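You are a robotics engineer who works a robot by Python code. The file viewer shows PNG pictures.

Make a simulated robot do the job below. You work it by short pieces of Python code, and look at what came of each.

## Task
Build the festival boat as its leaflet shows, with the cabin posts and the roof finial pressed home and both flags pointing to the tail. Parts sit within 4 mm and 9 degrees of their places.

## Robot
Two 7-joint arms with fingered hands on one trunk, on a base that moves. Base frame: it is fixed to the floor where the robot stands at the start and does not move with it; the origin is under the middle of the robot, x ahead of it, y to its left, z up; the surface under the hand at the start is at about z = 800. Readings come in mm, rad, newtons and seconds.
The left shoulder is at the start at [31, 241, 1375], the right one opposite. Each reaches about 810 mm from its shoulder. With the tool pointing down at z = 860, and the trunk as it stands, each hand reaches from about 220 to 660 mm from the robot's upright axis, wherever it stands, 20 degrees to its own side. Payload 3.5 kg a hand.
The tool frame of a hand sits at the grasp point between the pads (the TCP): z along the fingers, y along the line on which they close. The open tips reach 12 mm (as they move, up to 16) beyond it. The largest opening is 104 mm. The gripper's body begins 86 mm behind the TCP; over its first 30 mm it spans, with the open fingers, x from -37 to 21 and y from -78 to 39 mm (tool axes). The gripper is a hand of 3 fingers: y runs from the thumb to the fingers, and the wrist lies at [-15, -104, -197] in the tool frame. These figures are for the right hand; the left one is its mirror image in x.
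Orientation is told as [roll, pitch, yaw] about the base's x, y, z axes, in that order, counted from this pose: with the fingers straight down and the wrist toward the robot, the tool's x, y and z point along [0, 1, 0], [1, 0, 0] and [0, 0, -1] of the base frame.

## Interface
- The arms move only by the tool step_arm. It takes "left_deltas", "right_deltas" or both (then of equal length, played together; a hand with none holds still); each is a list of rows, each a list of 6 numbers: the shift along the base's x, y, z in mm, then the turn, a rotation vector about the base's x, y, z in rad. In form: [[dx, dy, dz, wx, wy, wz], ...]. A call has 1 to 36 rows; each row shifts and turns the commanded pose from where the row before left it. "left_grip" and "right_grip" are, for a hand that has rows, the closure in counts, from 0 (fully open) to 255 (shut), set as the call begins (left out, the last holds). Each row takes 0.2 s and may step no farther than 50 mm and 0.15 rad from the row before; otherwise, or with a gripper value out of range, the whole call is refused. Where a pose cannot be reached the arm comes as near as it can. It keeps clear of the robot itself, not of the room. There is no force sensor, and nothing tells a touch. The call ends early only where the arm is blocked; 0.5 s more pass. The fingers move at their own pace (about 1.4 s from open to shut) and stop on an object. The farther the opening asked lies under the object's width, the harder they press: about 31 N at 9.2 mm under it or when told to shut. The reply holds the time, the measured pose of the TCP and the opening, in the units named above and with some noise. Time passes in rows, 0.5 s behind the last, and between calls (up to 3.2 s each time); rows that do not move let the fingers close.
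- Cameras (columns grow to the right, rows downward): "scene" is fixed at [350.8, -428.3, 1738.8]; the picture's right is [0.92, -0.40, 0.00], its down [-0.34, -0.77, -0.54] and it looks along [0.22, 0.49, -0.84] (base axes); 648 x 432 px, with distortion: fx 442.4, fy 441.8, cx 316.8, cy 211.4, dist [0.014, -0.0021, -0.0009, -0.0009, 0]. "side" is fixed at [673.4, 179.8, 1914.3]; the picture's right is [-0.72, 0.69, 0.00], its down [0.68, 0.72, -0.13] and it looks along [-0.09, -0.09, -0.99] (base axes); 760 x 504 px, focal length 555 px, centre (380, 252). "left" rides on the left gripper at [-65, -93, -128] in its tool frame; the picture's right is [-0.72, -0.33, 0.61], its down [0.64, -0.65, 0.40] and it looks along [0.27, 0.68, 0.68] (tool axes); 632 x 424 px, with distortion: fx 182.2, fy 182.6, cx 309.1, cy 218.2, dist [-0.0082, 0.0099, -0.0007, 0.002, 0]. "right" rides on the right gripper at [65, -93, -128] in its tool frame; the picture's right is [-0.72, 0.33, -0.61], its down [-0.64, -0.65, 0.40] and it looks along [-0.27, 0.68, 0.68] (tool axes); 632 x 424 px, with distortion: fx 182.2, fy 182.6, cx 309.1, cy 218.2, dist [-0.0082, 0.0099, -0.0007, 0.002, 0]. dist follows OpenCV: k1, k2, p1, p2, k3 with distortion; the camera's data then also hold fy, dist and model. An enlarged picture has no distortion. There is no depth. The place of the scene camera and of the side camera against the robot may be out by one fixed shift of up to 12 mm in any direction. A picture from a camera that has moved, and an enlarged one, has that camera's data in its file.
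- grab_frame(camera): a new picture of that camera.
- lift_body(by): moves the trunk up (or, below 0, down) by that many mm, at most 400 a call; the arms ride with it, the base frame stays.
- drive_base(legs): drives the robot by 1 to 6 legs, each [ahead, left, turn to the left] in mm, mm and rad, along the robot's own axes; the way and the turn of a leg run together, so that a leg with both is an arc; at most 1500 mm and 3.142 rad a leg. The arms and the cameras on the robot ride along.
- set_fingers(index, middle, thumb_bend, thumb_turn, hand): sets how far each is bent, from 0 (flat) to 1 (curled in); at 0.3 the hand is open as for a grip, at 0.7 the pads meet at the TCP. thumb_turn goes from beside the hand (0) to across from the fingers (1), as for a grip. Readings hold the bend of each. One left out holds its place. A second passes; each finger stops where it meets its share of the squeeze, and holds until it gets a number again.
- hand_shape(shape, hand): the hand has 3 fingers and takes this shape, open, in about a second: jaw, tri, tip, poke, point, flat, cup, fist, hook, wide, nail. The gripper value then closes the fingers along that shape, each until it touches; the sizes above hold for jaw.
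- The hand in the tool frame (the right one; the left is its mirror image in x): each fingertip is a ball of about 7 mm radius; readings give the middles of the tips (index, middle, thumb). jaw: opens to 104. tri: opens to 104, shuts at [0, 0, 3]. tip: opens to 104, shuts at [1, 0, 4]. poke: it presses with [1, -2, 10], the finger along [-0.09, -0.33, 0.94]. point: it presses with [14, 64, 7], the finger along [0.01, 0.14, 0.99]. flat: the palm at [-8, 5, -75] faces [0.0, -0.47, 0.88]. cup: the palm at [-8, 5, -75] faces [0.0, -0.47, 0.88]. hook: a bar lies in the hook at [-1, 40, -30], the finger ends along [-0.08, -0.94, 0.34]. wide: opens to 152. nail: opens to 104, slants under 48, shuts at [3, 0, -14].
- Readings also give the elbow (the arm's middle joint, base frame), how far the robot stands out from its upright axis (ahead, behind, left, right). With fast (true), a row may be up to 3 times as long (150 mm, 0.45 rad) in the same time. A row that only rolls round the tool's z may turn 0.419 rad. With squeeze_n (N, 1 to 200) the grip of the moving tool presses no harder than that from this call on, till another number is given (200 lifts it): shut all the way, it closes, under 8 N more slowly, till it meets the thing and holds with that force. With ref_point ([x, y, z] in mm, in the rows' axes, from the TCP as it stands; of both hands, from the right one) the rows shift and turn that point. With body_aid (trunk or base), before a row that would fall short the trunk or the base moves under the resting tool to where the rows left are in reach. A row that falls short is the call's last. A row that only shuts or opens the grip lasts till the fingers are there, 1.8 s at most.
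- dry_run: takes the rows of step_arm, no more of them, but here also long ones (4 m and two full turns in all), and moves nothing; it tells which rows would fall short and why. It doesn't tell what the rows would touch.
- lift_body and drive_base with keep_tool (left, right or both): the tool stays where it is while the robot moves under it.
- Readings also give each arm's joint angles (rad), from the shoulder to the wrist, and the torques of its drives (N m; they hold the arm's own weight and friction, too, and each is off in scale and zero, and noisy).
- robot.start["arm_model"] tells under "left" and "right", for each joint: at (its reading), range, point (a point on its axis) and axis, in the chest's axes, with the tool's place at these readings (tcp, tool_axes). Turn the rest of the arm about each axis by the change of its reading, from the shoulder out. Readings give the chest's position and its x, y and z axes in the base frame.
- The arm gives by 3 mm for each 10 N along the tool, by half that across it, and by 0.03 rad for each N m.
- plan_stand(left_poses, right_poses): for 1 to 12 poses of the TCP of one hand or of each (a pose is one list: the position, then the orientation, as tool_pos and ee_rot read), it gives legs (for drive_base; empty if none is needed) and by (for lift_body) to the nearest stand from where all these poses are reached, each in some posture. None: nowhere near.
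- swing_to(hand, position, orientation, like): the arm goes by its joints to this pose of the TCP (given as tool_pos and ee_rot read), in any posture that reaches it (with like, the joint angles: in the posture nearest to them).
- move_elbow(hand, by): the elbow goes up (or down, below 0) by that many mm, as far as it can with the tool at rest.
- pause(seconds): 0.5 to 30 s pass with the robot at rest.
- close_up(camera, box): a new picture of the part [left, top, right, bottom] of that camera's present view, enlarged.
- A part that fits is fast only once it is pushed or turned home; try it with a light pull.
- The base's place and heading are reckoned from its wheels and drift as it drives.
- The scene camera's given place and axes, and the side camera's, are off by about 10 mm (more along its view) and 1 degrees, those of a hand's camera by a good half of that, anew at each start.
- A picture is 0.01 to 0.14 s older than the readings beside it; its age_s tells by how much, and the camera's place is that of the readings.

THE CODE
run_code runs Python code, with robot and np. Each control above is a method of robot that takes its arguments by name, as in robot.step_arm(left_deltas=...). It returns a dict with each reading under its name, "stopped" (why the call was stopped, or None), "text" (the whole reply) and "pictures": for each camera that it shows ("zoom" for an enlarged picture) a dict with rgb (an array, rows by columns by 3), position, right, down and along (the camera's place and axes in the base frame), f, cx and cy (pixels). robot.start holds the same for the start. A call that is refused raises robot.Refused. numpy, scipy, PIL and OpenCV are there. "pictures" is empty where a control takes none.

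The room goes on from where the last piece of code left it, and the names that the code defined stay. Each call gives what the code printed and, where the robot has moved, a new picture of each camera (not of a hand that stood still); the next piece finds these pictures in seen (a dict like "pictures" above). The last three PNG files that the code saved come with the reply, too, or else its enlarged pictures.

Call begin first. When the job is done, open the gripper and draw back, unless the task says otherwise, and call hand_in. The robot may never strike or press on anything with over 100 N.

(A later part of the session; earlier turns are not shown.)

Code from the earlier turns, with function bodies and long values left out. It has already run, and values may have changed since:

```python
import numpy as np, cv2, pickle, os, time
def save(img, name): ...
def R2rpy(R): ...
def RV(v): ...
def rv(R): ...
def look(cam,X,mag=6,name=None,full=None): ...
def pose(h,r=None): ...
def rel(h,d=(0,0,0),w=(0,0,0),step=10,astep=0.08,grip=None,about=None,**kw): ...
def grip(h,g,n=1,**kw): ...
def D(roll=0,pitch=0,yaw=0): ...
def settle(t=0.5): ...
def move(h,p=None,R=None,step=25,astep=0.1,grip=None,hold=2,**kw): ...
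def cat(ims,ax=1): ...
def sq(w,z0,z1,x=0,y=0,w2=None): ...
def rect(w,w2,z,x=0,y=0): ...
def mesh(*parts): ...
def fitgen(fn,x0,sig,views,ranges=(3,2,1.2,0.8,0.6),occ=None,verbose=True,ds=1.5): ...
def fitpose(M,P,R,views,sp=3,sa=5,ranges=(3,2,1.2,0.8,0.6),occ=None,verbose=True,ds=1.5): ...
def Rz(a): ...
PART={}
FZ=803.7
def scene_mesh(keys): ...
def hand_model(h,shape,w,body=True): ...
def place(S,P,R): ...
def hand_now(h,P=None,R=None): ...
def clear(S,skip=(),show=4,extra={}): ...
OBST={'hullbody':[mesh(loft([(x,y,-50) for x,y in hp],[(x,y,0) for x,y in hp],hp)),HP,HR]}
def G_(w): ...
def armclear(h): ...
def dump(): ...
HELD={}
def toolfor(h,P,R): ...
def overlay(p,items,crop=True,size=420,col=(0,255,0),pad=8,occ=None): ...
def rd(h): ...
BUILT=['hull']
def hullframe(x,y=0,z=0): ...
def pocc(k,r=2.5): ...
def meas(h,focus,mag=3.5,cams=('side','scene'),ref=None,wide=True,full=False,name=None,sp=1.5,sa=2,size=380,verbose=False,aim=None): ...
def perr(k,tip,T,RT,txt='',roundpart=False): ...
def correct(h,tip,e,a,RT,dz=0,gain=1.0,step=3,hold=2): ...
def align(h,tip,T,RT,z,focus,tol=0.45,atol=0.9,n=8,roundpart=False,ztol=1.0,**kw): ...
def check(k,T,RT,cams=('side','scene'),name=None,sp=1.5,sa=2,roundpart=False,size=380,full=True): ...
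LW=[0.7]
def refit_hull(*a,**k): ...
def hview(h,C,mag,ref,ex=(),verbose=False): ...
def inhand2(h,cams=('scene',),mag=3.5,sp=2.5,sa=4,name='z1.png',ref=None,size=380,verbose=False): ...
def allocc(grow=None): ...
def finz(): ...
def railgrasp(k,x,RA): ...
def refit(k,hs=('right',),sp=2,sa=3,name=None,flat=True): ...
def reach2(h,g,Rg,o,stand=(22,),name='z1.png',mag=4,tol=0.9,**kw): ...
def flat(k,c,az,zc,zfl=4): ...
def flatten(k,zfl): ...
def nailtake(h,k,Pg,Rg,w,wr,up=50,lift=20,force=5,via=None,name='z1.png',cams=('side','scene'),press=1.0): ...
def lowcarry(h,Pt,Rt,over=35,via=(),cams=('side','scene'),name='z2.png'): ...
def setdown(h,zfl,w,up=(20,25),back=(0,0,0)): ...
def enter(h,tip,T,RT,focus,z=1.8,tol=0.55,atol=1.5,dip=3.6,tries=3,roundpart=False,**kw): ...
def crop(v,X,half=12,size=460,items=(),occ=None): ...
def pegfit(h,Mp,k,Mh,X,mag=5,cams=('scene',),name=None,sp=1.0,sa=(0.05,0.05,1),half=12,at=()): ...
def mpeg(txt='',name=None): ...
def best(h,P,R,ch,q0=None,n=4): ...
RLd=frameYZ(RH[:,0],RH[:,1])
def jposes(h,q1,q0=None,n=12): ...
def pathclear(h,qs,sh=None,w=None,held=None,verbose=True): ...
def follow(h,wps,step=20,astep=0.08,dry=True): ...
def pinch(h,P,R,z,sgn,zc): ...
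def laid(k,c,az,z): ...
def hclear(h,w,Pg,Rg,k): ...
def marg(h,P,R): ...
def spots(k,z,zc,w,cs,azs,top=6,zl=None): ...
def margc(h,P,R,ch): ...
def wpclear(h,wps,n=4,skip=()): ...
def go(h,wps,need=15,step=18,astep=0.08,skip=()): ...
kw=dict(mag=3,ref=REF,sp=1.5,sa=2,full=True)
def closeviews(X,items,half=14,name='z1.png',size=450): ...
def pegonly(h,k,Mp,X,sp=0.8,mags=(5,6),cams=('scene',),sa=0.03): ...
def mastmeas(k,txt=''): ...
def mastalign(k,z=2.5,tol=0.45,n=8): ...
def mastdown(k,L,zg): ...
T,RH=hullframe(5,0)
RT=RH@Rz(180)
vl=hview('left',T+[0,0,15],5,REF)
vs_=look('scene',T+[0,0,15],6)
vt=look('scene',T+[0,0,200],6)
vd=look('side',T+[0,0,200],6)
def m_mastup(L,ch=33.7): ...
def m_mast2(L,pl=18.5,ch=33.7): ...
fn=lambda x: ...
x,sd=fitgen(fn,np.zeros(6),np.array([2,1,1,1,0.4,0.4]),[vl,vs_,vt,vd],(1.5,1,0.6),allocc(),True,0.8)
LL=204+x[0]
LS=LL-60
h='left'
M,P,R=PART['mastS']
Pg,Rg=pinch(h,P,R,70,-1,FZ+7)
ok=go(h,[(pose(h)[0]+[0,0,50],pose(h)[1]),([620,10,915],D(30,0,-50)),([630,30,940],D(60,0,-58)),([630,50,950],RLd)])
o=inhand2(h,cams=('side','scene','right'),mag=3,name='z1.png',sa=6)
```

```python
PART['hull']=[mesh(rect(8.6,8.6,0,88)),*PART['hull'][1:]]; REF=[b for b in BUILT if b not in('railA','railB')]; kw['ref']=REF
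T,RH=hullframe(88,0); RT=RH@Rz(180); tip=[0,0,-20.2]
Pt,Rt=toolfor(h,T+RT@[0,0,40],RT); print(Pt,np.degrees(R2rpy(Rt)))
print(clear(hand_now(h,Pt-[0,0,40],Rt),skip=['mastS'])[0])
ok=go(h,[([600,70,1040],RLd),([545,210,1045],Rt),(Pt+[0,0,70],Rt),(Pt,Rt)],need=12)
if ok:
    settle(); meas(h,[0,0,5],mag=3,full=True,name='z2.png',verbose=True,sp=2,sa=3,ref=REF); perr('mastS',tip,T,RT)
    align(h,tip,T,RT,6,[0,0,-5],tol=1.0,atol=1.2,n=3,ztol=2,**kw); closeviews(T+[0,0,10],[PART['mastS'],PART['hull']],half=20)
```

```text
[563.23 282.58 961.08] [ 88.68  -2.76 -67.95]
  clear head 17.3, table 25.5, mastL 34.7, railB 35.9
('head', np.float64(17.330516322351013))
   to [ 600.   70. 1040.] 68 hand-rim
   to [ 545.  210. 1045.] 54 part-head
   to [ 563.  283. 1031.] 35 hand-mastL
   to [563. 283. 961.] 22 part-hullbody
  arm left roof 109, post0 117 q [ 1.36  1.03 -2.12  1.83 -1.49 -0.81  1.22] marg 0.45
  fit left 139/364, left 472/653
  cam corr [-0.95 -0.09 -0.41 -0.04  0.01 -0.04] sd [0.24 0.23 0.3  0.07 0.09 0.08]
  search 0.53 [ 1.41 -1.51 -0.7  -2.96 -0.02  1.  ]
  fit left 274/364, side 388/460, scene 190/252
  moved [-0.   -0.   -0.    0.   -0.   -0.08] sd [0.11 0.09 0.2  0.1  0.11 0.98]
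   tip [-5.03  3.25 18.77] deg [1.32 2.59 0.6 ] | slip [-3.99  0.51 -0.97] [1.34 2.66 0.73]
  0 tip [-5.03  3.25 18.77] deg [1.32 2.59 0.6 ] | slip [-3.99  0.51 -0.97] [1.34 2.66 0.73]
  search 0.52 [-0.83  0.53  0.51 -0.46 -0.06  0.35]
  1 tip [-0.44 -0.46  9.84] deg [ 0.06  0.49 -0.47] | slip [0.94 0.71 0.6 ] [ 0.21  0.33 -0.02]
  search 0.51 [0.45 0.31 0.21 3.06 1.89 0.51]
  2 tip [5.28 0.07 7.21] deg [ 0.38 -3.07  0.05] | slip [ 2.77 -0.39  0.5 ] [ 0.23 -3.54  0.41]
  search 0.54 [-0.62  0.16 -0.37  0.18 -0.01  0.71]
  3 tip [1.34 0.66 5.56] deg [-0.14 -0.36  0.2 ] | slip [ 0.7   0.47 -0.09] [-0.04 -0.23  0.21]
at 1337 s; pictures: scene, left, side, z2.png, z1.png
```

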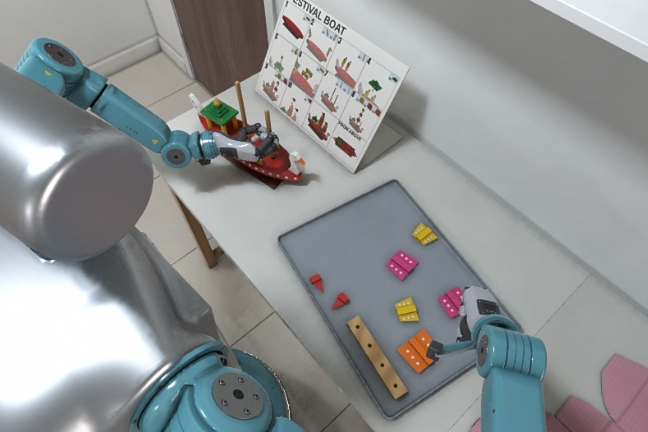

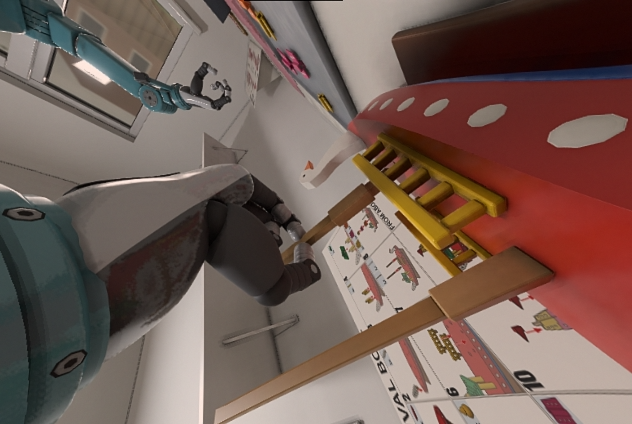

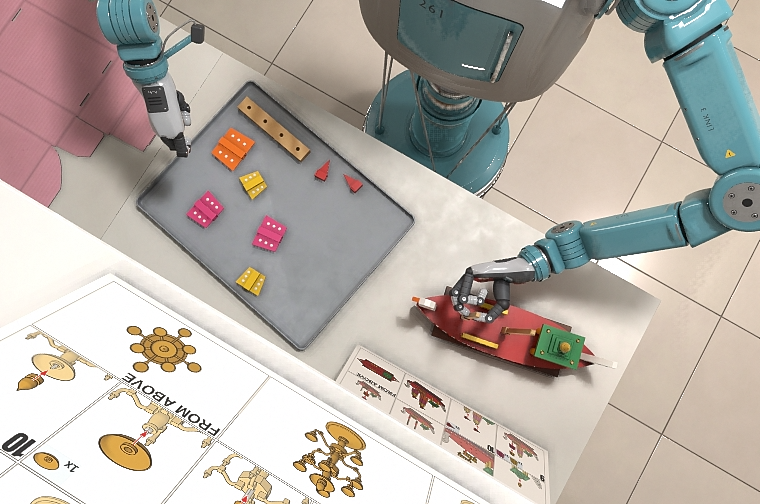

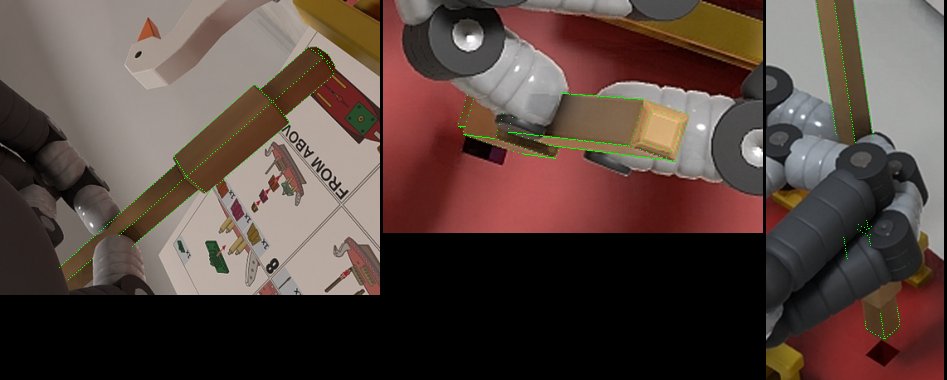

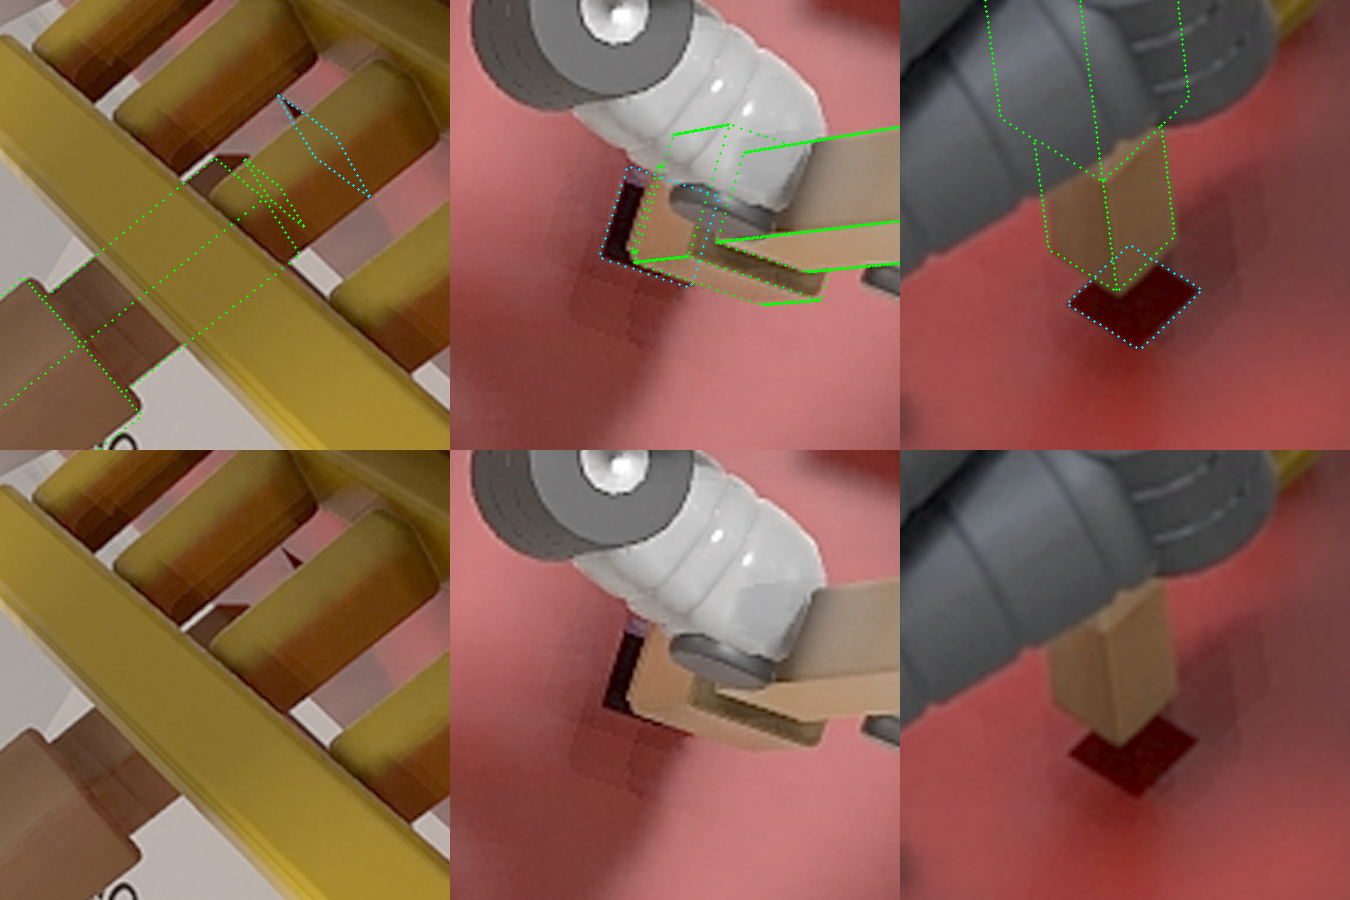

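```python
def mastmeas(k,txt=''):
    meas(h,[0,0,-5],**kw); e,a=perr(k,tip,T,RT,txt); return e-[0,0.2,0],a
def mastalign(k,z=2.5,tol=0.5,n=10):
    for i in range(n):
        e,a=mastmeas(k,str(i))
        if np.abs(e[:2]).max()<tol and 0.6<e[2]<z+1.6 and np.abs(a[:2]).max()<1.0 and abs(a[2])<2: return True
        correct(h,tip,e,a*(np.abs(a)>[0.9,0.9,1.8]),RT,dz=(z-e[2])*(abs(z-e[2])>0.9),gain=0.8)
    return False
ok=mastalign('mastS'); print(ok)
if ok:
    z0=(RT.T@(PART['mastS'][1]+PART['mastS'][2]@tip-T))[2]
    rel(h,[0,0,-z0-3.8],step=1.2); settle(); meas(h,[0,0,-5],**kw); perr('mastS',tip,T,RT); rd(h)
closeviews(T+[0,0,8],[PART['mastS'],PART['hull']],half=18)
```

```text
search 0.55 [ 0.1  -0.08 -0.22 -0.02 -0.02  1.05]
  0 tip [1.33 0.64 5.61] deg [-0.13 -0.4   0.42] | slip [-0.04 -0.07  0.01] [ 0.01 -0.04  0.21]
  search 0.50 [-0.08  0.51  0.1  -0.48 -0.1   0.22]
  1 tip [-0.67  0.36  2.25] deg [-0.12  0.13  0.56] | slip [ 0.13 -0.15 -0.01] [0.1  0.57 0.11]
  search 0.56 [ 0.68 -0.8   0.04  0.33  0.1   0.17]
  2 tip [ 0.34 -0.37  3.74] deg [-0.21 -0.15  0.26] | slip [-0.83 -0.25  0.08] [-0.08 -0.25 -0.28]
  search 0.52 [-1.11  0.67 -0.25 -0.08  0.02  0.69]
  3 tip [-0.73  0.29  2.86] deg [-0.28  0.08  0.82] | slip [ 0.96  0.43 -0.11] [-0.12  0.21  0.47]
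  search 0.55 [ 1.51 -0.75  0.24  0.13  0.16  0.68]
  4 tip [-0.12  1.    2.13] deg [-0.2   0.07  0.87] | slip [-1.46 -0.81  0.37] [ 0.11 -0.04  0.17]
  search 0.57 [-0.56  0.2  -0.38  0.27  0.21 -0.05]
  5 tip [ 0.98 -0.33  2.38] deg [-0.21 -0.15  0.43] | slip [ 0.53  0.39 -0.15] [ 0.03 -0.22 -0.54]
  search 0.54 [-1.29  0.61 -0.49 -0.21 -0.12  0.89]
  6 tip [-0.31 -1.13  1.75] deg [-0.26  0.18  1.25] | slip [ 0.71  0.81 -0.3 ] [-0.05  0.45  0.85]
  search 0.56 [ 1.58 -0.42  0.19  0.38  0.36 -0.36]
  7 tip [0.03 0.49 1.  ] deg [-0.21  0.05  0.92] | slip [-1.28 -1.28  0.48] [ 0.02 -0.23 -0.3 ]
True
  search 0.54 [-0.88  0.36 -0.64  0.53 -0.78 -0.5 ]
   tip [ 0.09 -0.29 -4.29] deg [-1.34  0.09 -0.29] | slip [ 0.59 -0.4  -0.48] [-1.13  0.07 -1.25]
  left w 4.6 [[-4.0, 7.4, -13.8], [9.1, -3.1, -56.4], [-2.5, -10.5, -15.5]]
at 1344 s; pictures: scene, left, side, z1.png
```

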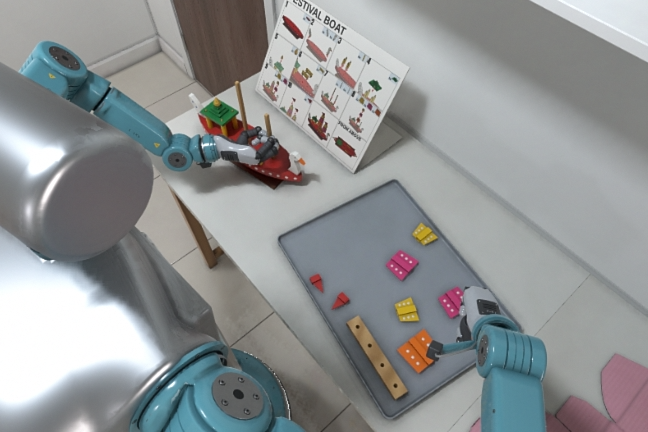

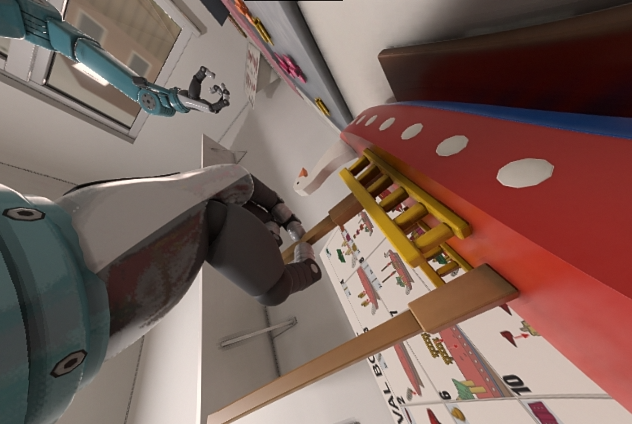

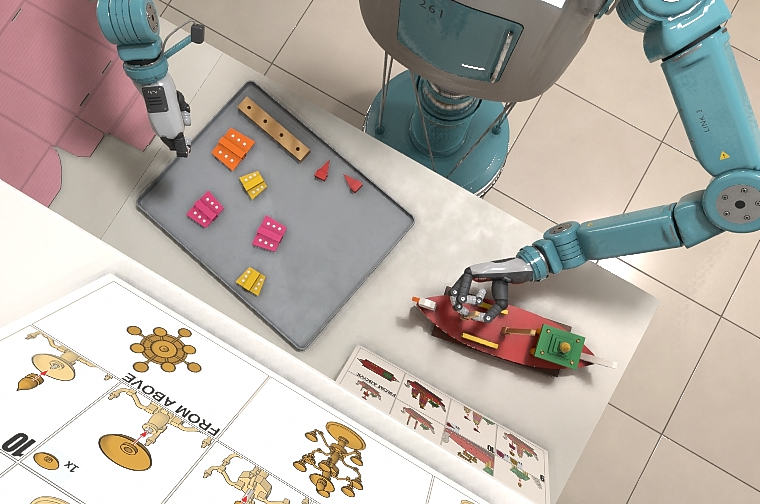

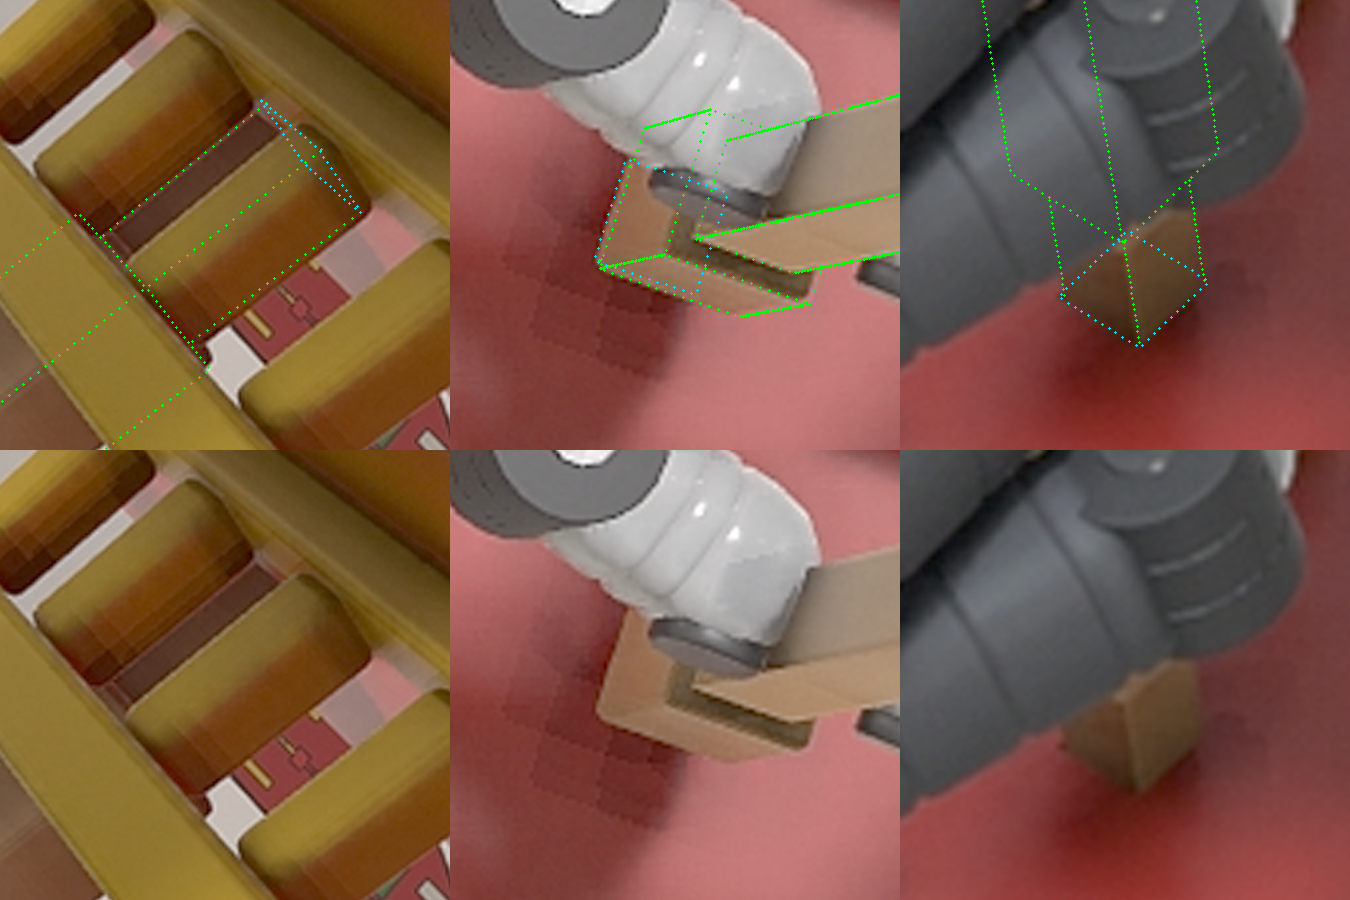

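```python
z=mastdown('mastS',LS,70); print(z); rd(h)
if z<1.5:
    grip(h,G_(24)); HELD.pop(h); z_=pose(h)[1][:,2]
    rel(h,-z_*30+[0,0,3],step=5); rel(h,-z_*30+[0,0,40],step=10); settle()
    PART['mastS']=[m_mastup(LS),T,RT]
    check('mastS',T,RT,cams=('side','scene','left'),name='z1.png',sp=1,sa=1.5); M,P,R=PART['mastS']; print('top',RT.T@(P+R@[0,0,LS]-T))
    vl=hview('left',T+[0,0,15],5,REF); vs_=look('scene',T+[0,0,15],6); vt=look('scene',T+[0,0,LS],6); vd=look('side',T+[0,0,LS],6); it=[(M,T,RT)]
    save(np.hstack([crop(vl,T+[0,0,15],24,470,items=it),crop(vs_,T+[0,0,15],24,470,items=it),crop(vt,T+[0,0,LS-2],12,470,items=it),crop(vd,T+[0,0,LS-2],12,470,items=it)]),'z2.png')
```

```text
search 0.52 [-0.76  0.74 -0.37 -0.36  1.01  0.11]
  dz 4.5 tip [-0.41 -0.07 12.6 ] deg [-0.36  0.01 -0.21] | slip [ 1.25  1.65 -0.19] [ 0.96 -0.07  0.06]
  search 0.56 [ 0.52 -0.7  -0.79  0.06  0.24  0.13]
  dz 4.5 tip [ 0.34 -0.12  6.21] deg [-0.19  0.03 -0.55] | slip [-0.83  0.07 -1.13] [ 0.19 -0.04 -0.26]
  search 0.57 [ 0.25 -0.09 -0.27 -0.09 -0.07  0.53]
  dz 4.5 tip [ 0.18 -0.03  2.4 ] deg [-0.17  0.2  -0.6 ] | slip [-0.33 -0.24 -0.45] [-0.04  0.13 -0.04]
  search 0.58 [ 0.37  0.05 -0.75 -0.09  0.18  0.56]
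  dz 2.6 tip [ 0.06  0.08 -0.54] deg [-0.12  0.15 -0.58] | slip [-0.24 -0.14 -0.28] [0.17 0.05 0.1 ]
-0.5363023831446311
  left w 4.6 [[-4.0, 7.4, -13.8], [9.1, -3.1, -56.4], [-2.5, -10.5, -15.5]]
  fit side 417/534, scene 484/533, left 298/426
  moved [ 0.03  0.    0.01 -0.01  0.   -0.57] sd [0.06 0.06 0.14 0.1  0.09 0.79]
  mastS origin tip [ 0.22 -0.07  0.2 ] deg [-0.01 -0.03 -2.36] | slip
top [  0.14  -0.04 143.33]
at 1355 s; pictures: scene, left, side, z1.png, z2.png
```

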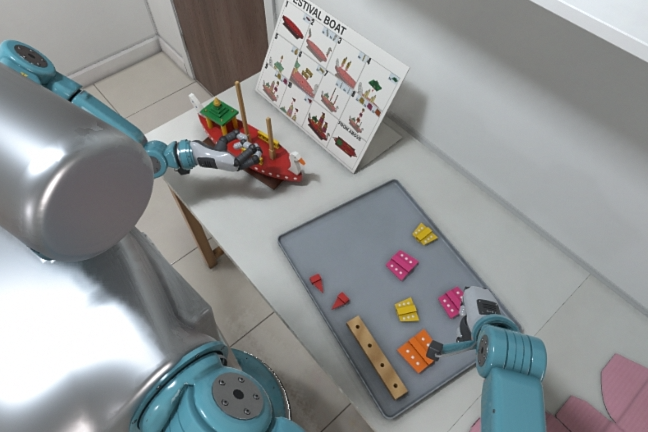

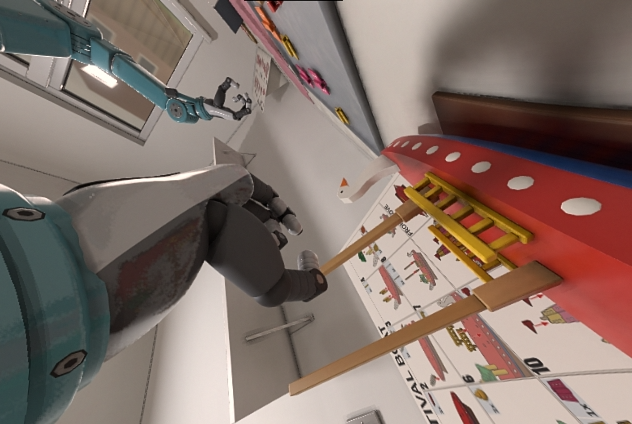

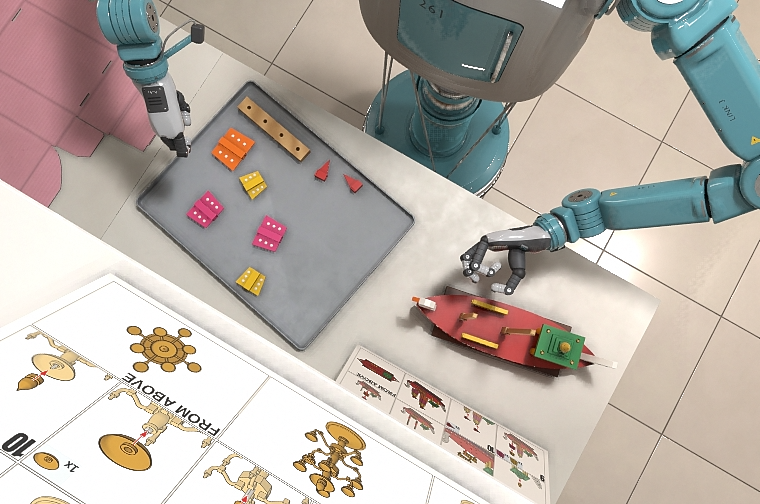

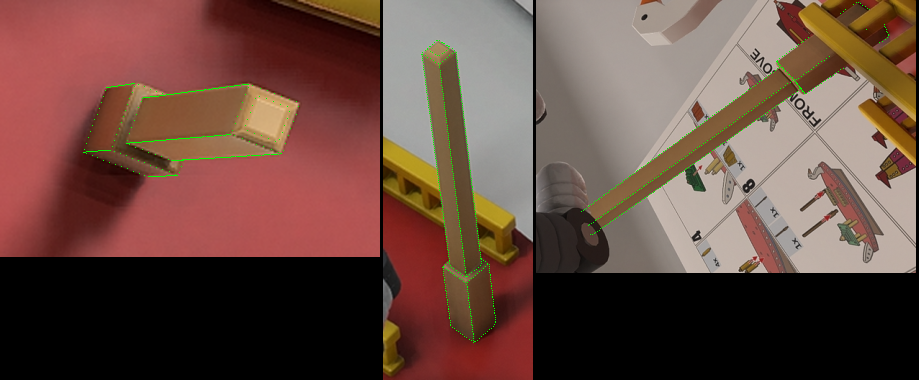

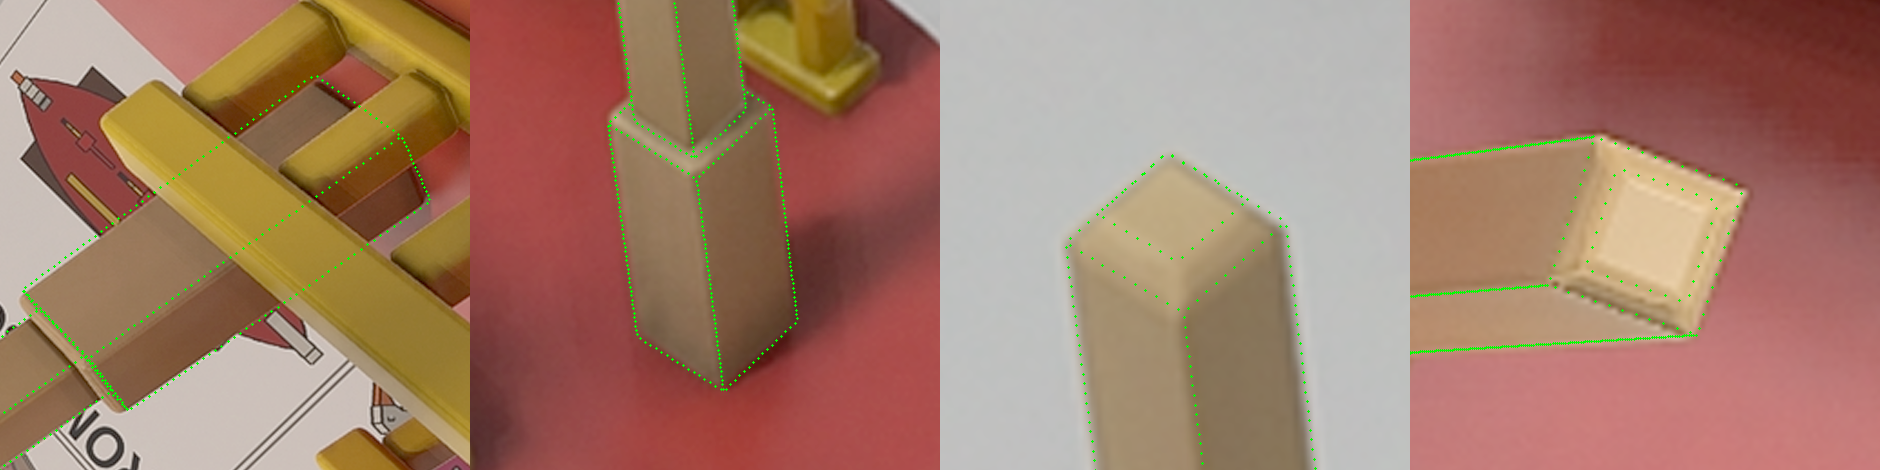

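```python
BUILT.append('mastS'); REF=[b for b in BUILT if b not in('railA','railB')]; dump()
i=open('tb18.py').read(); print(i[i.find('def refit_hull'):i.find('def pocc')]); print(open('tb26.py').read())
LW[0]=0.5; h='right'
for k in('O','PA','YA','PB'): refit(k); flatten(k,7)
print(PART['O'][0][0][:20])
o=spots('O',30,FZ+15.25,24,[(x,y) for x in(580,600,620) for y in(-20,0,20)],(30,45,60,75),zl=40,top=4)
```

```text
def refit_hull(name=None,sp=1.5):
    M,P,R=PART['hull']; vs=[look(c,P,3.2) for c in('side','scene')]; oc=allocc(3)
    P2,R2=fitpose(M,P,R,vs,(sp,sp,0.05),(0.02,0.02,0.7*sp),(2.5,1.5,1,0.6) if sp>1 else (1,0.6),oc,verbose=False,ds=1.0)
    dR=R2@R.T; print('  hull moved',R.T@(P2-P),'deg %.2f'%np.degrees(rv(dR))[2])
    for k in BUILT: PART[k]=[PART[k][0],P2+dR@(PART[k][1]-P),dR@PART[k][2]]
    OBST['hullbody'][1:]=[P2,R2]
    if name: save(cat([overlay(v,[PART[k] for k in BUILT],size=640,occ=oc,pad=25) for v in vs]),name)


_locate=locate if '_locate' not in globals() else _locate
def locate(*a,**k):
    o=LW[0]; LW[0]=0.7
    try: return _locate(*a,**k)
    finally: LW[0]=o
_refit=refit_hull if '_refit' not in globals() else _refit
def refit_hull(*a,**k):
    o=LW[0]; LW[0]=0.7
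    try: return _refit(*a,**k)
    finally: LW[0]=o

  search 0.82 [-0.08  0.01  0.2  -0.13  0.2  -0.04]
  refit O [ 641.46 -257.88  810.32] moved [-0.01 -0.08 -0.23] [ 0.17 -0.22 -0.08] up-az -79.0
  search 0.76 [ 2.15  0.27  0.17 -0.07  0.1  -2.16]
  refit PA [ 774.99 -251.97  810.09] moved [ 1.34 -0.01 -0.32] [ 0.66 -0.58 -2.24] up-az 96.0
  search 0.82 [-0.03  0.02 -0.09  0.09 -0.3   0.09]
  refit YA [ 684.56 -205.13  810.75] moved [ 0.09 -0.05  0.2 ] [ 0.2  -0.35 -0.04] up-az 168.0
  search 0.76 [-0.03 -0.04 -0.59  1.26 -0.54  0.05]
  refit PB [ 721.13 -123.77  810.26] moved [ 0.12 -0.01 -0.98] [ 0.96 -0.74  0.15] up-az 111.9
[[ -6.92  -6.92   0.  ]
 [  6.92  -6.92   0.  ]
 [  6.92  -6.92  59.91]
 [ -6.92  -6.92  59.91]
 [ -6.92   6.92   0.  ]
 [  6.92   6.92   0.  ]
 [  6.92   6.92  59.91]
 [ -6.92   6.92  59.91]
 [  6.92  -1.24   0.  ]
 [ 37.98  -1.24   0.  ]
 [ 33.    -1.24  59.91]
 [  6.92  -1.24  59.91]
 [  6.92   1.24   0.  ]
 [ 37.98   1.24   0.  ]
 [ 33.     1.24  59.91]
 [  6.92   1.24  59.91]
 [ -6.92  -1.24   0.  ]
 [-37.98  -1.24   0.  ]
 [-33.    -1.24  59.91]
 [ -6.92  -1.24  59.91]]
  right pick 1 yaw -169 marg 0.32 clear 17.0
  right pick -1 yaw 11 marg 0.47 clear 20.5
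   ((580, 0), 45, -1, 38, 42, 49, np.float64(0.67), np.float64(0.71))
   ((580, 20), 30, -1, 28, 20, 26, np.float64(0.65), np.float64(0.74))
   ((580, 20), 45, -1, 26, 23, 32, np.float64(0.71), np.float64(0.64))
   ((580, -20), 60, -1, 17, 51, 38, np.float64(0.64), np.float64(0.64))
at 1355 s; pictures: 3327_zoom.png, 3329_zoom.png, 3330_zoom.png
```

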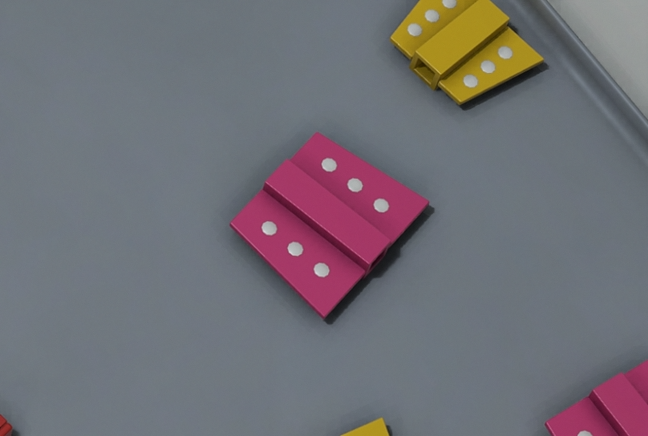

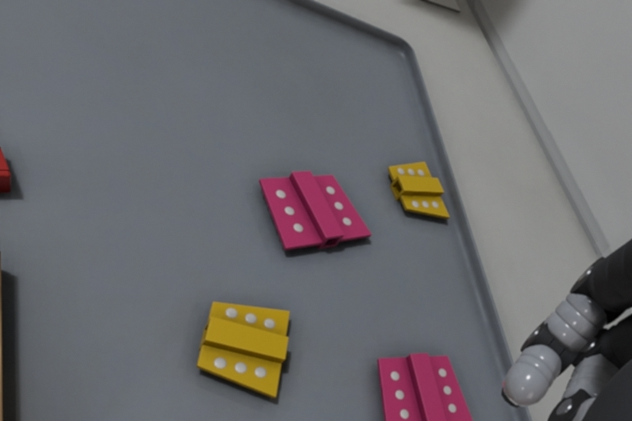

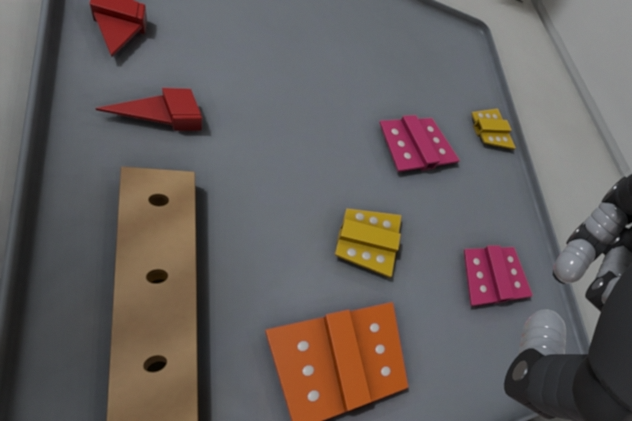

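```python
s42='''
def _refit(name=None,sp=1.5):
    M,P,R=PART['hull']; keys=[b for b in BUILT if b in('tail','head','post0','post1','post2','post3','roof','fin')]; S=scene_mesh(keys); S=((S[0]-P)@R,)+tuple(S[1:])
    vs=[look(c,P,3.2) for c in('side','scene')]; oc=allocc(3)+sum([pocc(b) for b in BUILT if b not in keys+['hull']],[])
    P2,R2=fitpose(S,P,R,vs,(sp,sp,0.05),(0.02,0.02,0.7*sp),(2.5,1.5,1,0.6) if sp>1 else (1,0.6),oc,verbose=False,ds=1.0)
    dR=R2@R.T; print('  hull moved',R.T@(P2-P),'deg %.2f'%np.degrees(rv(dR))[2])
    if np.linalg.norm(P2-P)>0.6 or abs(np.degrees(rv(dR))[2])>0.25:
        for k in BUILT: PART[k]=[PART[k][0],P2+dR@(PART[k][1]-P),dR@PART[k][2]]
        OBST['hullbody'][1:]=[P2,R2]; print('  (taken over)')
    if name: save(cat([overlay(v,[PART[k] for k in BUILT],size=640,occ=oc,pad=25) for v in vs]),name)
def stage(k,z,sgn,c,az,via_in=None,via=(),over=40):
    "the right hand lays sail k at c with its top toward az"
    h='right'; M,P,R=PART[k]; Pg,Rg=pinch(h,P,R,z,sgn,FZ+15.25)
    o=nailtake(h,k,Pg,Rg,24,(7,13),up=55,lift=20,name='z2.png',via=via_in,press=0.8)
    if not o: return False
    Pt,Rt=flat(k,np.array(c,float),az,z,zfl=7); o=lowcarry(h,Pt,Rt,over=over,via=[(np.array(p,float),D(0,0,y)) for p,y in via],name='z3.png')
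    if not o: return False
    setdown(h,7,25,up=(20,40),back=(10,-40,0)); return True
'''
open('tb42.py','w').write(s42); exec(s42)
refit_hull()
print(stage('O',30,-1,(585,0),45,via=[((630,-160,848),40),((605,-50,848),100)]))
```

```text
hull moved [-0.02 -0.7   0.01] deg 0.34
  (taken over)
  clear O -0.5, table 11.7, rack 20.5, YA 39.7
move off by [-2.21 -1.55  1.05] deg 0.2
  arm right rack 187, rim 197 q [ 0.65  1.31 -1.12  2.18  0.38 -1.04  1.36] marg 0.34
    err [ -1.38   1.61 -22.28] deg [-0.16  0.02 -0.21]
    err [ 0.29 -0.09 -3.76] deg [-0.05 -0.11 -0.12]
  arm right rack 135, rim 145 q [ 0.57  1.21 -1.15  2.04  0.25 -0.96  1.41] marg 0.47
  right w 14.0 [[2.9, 11.7, -14.8], [-8.1, -3.5, -46.6], [2.0, -17.3, -15.3]]
  right w 9.6 [[4.4, 11.3, -13.6], [-8.0, -2.9, -56.1], [1.6, -13.7, -15.0]]
  search 0.63 [-0.37 -0.69 -2.   -2.25  1.81  0.87]
  fit right 246/339, side 216/295
  moved [ 0.01  0.   -0.02  0.04  0.    0.03] sd [0.14 0.13 0.27 0.73 0.39 0.28]
  in hand [31.76 -1.45 -2.75] change [-0.74 -0.85  3.  ] [ 2.35 -1.64 -1.05] tool-read [-1.02 -0.49  0.73]
[[ 0.02  0.03 -1.  ]
 [ 1.    0.04  0.02]
 [ 0.04 -1.   -0.03]]
  clear table 13.8, rim 54.2, flagB 64.1, PB 82.5
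move off by [-0.2   0.1   2.71] deg 0.2
move off by [-1.27  2.69  1.11] deg 0.6
  arm right PB 142, table 158 q [ 1.14  0.32 -1.4   1.07  1.83 -1.17 -1.42] marg 0.72
  search 0.62 [ 1.39 -1.36 -1.1  10.   -2.52 -0.53]
  fit right 245/345, side 64/123, scene 147/304
  moved [ 0.01 -0.01  0.05  0.05 -0.04 -0.02] sd [0.11 0.14 0.28 0.75 0.55 0.24]
  in hand [31.01 -3.53  2.54] change [-0.75 -2.08  5.29] [-6.02 -9.17 -0.05] tool-read [-0.36  0.83  1.44]
  above target [2.18 0.02 2.27]
  search 0.67 [-0.83 -0.46 -0.42 -7.82  1.74 -0.06]
  refit O [565.17 -22.12 810.03] moved [-0.8  -0.92  4.03] [-10.42   2.12  -0.05] up-az 44.4
True
at 1383 s; pictures: scene, right, side, z2.png, z3.png, z1.png
```

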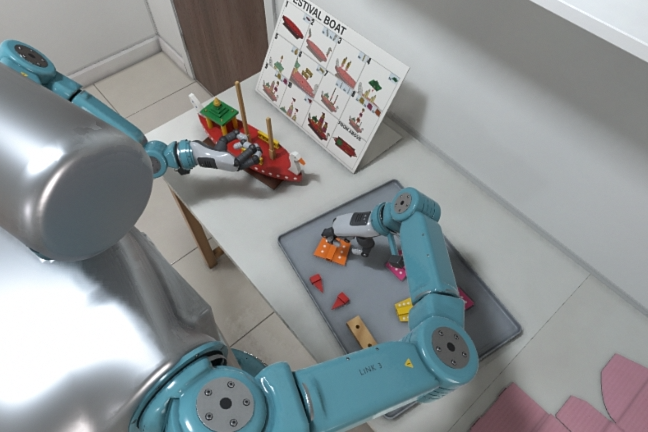

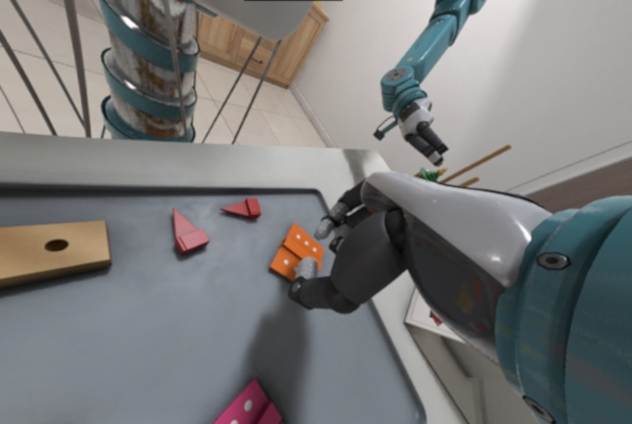

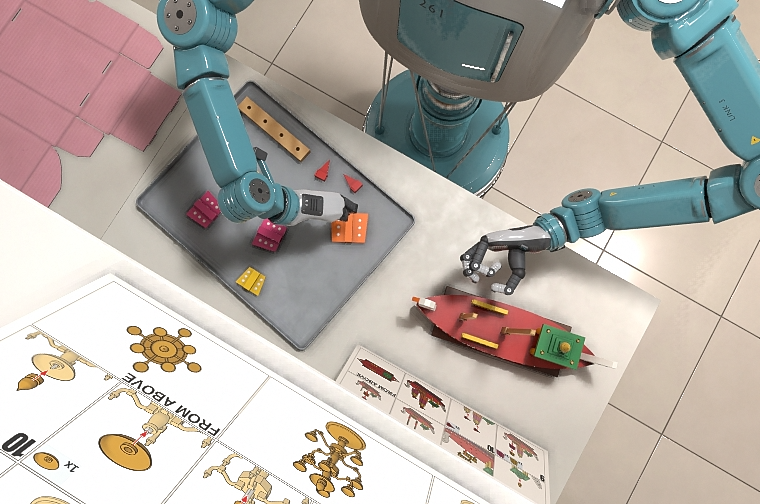

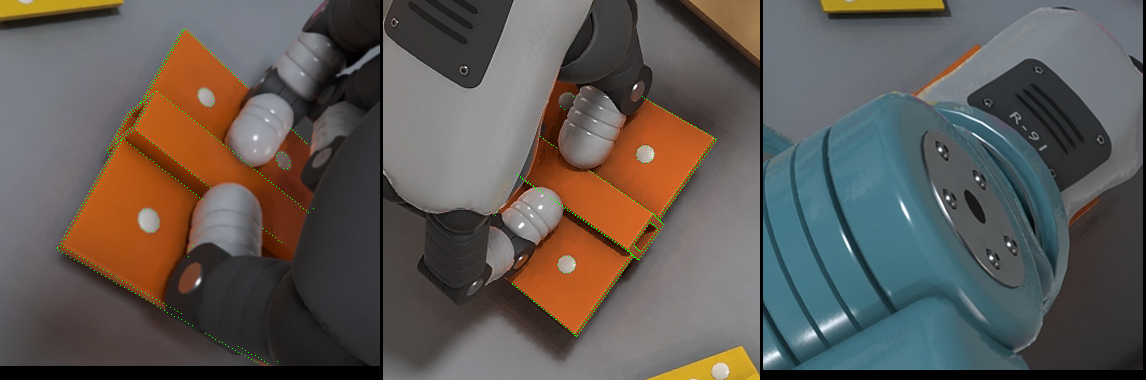

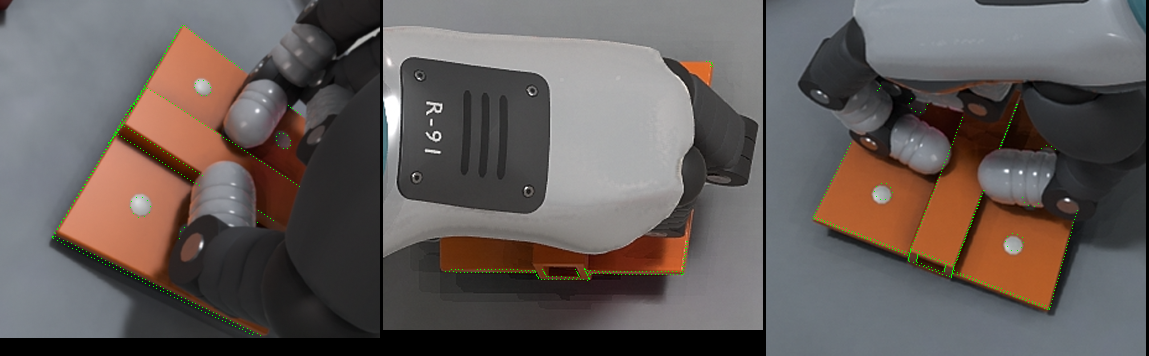

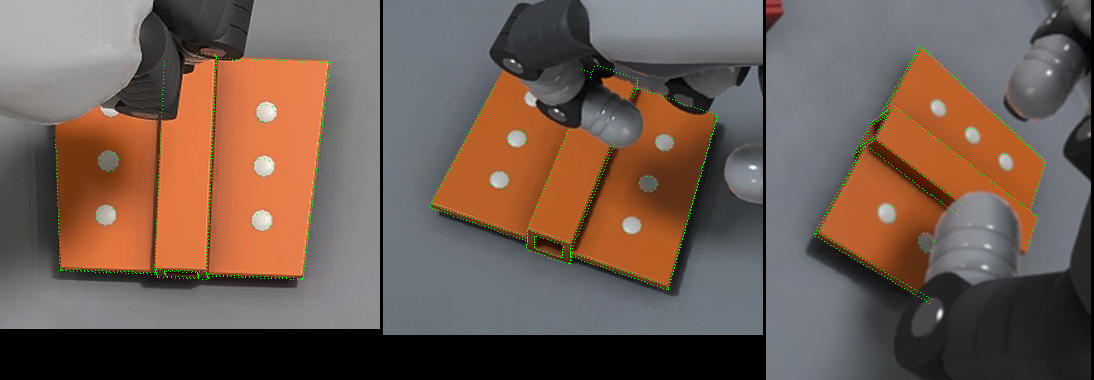

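```python
s43=DEF_nt=open('tb36.py').read().split('def lowcarry')[0].replace("grip(h,255,n=3,squeeze_n=force); rd(h);","grip(h,255,n=8,squeeze_n=force); rd(h);")
open('tb43.py','w').write(s43); exec(s43)
move('right',[690,-300,960],D(0,0,50)); armclear('right')
h='left'; M,P,R=PART['O']; Pg,Rg=pinch(h,P,R,38,-1,FZ+15.25); print(Pg,np.degrees(R2rpy(Rg)))
assert go(h,[([485,215,1000],RLd),([540,110,990],D(55,0,-55)),([580,40,920],D(10,0,-45))],step=25,astep=0.1)
o=nailtake(h,'O',Pg,Rg,24,(7,13),up=55,lift=14,name='z1.png',cams=('side','scene','right'),press=1.0,force=6)
settle(8); rd(h); o=inhand2(h,cams=('side','scene','right'),mag=4,name='z2.png',sa=5); print(HELD[h][2], 'at pinch',HELD[h][1]+HELD[h][2]@[0,0,38])
```

```text
move off by [-1.9   3.33 -3.6 ] deg 0.5
  arm right rack 289, rim 292 q [ 1.12  1.47 -1.25  1.99  1.4  -0.73  0.05] marg 0.53
[594.3    5.59 804.95] [  0.     0.   -45.59]
   to [ 485.  215. 1000.] 60 hand-mastS
   to [540. 110. 990.] 97 hand-mastS
   to [580.  40. 920.] 109 hand-O
  arm left mastL 138, mastS 157 q [ 1.48  0.44 -1.71  1.8   0.96 -0.82  0.36] marg 0.71
  clear O -0.3, table 11.7, rim 45.1, PB 68.3
move off by [ 2.92 -0.73 -0.05] deg 0.4
  arm left mastS 119, mastL 121 q [ 1.36  0.29 -1.72  1.49  1.19 -0.67  0.14] marg 0.69
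    err [ -2.08  -1.94 -21.89] deg [-0.04 -0.13  0.1 ]
    err [ 0.77  0.14 -4.47] deg [ 0.04 -0.17  0.08]
  arm left head 100, mastS 104 q [ 1.28  0.25 -1.77  1.36  1.2  -0.57  0.06] marg 0.65
  left w 10.0 [[-4.4, 11.2, -13.4], [8.3, -4.3, -56.8], [-2.7, -14.0, -14.5]]
  left w 9.6 [[-4.4, 11.2, -13.4], [8.1, -3.4, -58.5], [-2.7, -14.0, -14.5]]
  search 0.68 [-0.86 -0.23 -2.3   2.6   0.64  0.11]
  fit left 324/385, side 14/18, scene 204/373, right 238/403
  moved [ 0. -0. -0. -0.  0. -0.] sd [0.09 0.09 0.11 0.28 0.25 0.2 ]
  in hand [-40.97  -1.02  -2.84] change [-0.77 -0.42  2.91] [2.29 1.18 0.01] tool-read [-1.15 -0.53  0.93]
[[-0.   -0.02  1.  ]
 [-1.    0.04  0.  ]
 [-0.04 -1.   -0.02]]
  left w 9.6 [[-3.4, 11.2, -13.8], [8.1, -3.4, -58.5], [-2.7, -14.0, -14.5]]
  search 0.69 [ 0.34 -0.12 -0.35 -1.24 -3.05  2.08]
  fit left 356/399, side 18/18, scene 235/373, right 215/395
  moved [-0.01 -0.    0.01 -0.01 -0.   -0.01] sd [0.09 0.08 0.12 0.29 0.27 0.19]
  in hand [-40.79   0.34  -2.23] change [0.18 1.36 0.61] [-3.29  0.81 -1.97] tool-read [-1.3  -0.52  0.96]
[[-0.03 -0.03  1.  ]
 [-1.   -0.02 -0.04]
 [ 0.02 -1.   -0.03]] at pinch [-2.84 -1.01 -3.51]
at 1410 s; pictures: scene, right, left, side, z1.png, z2.png
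```

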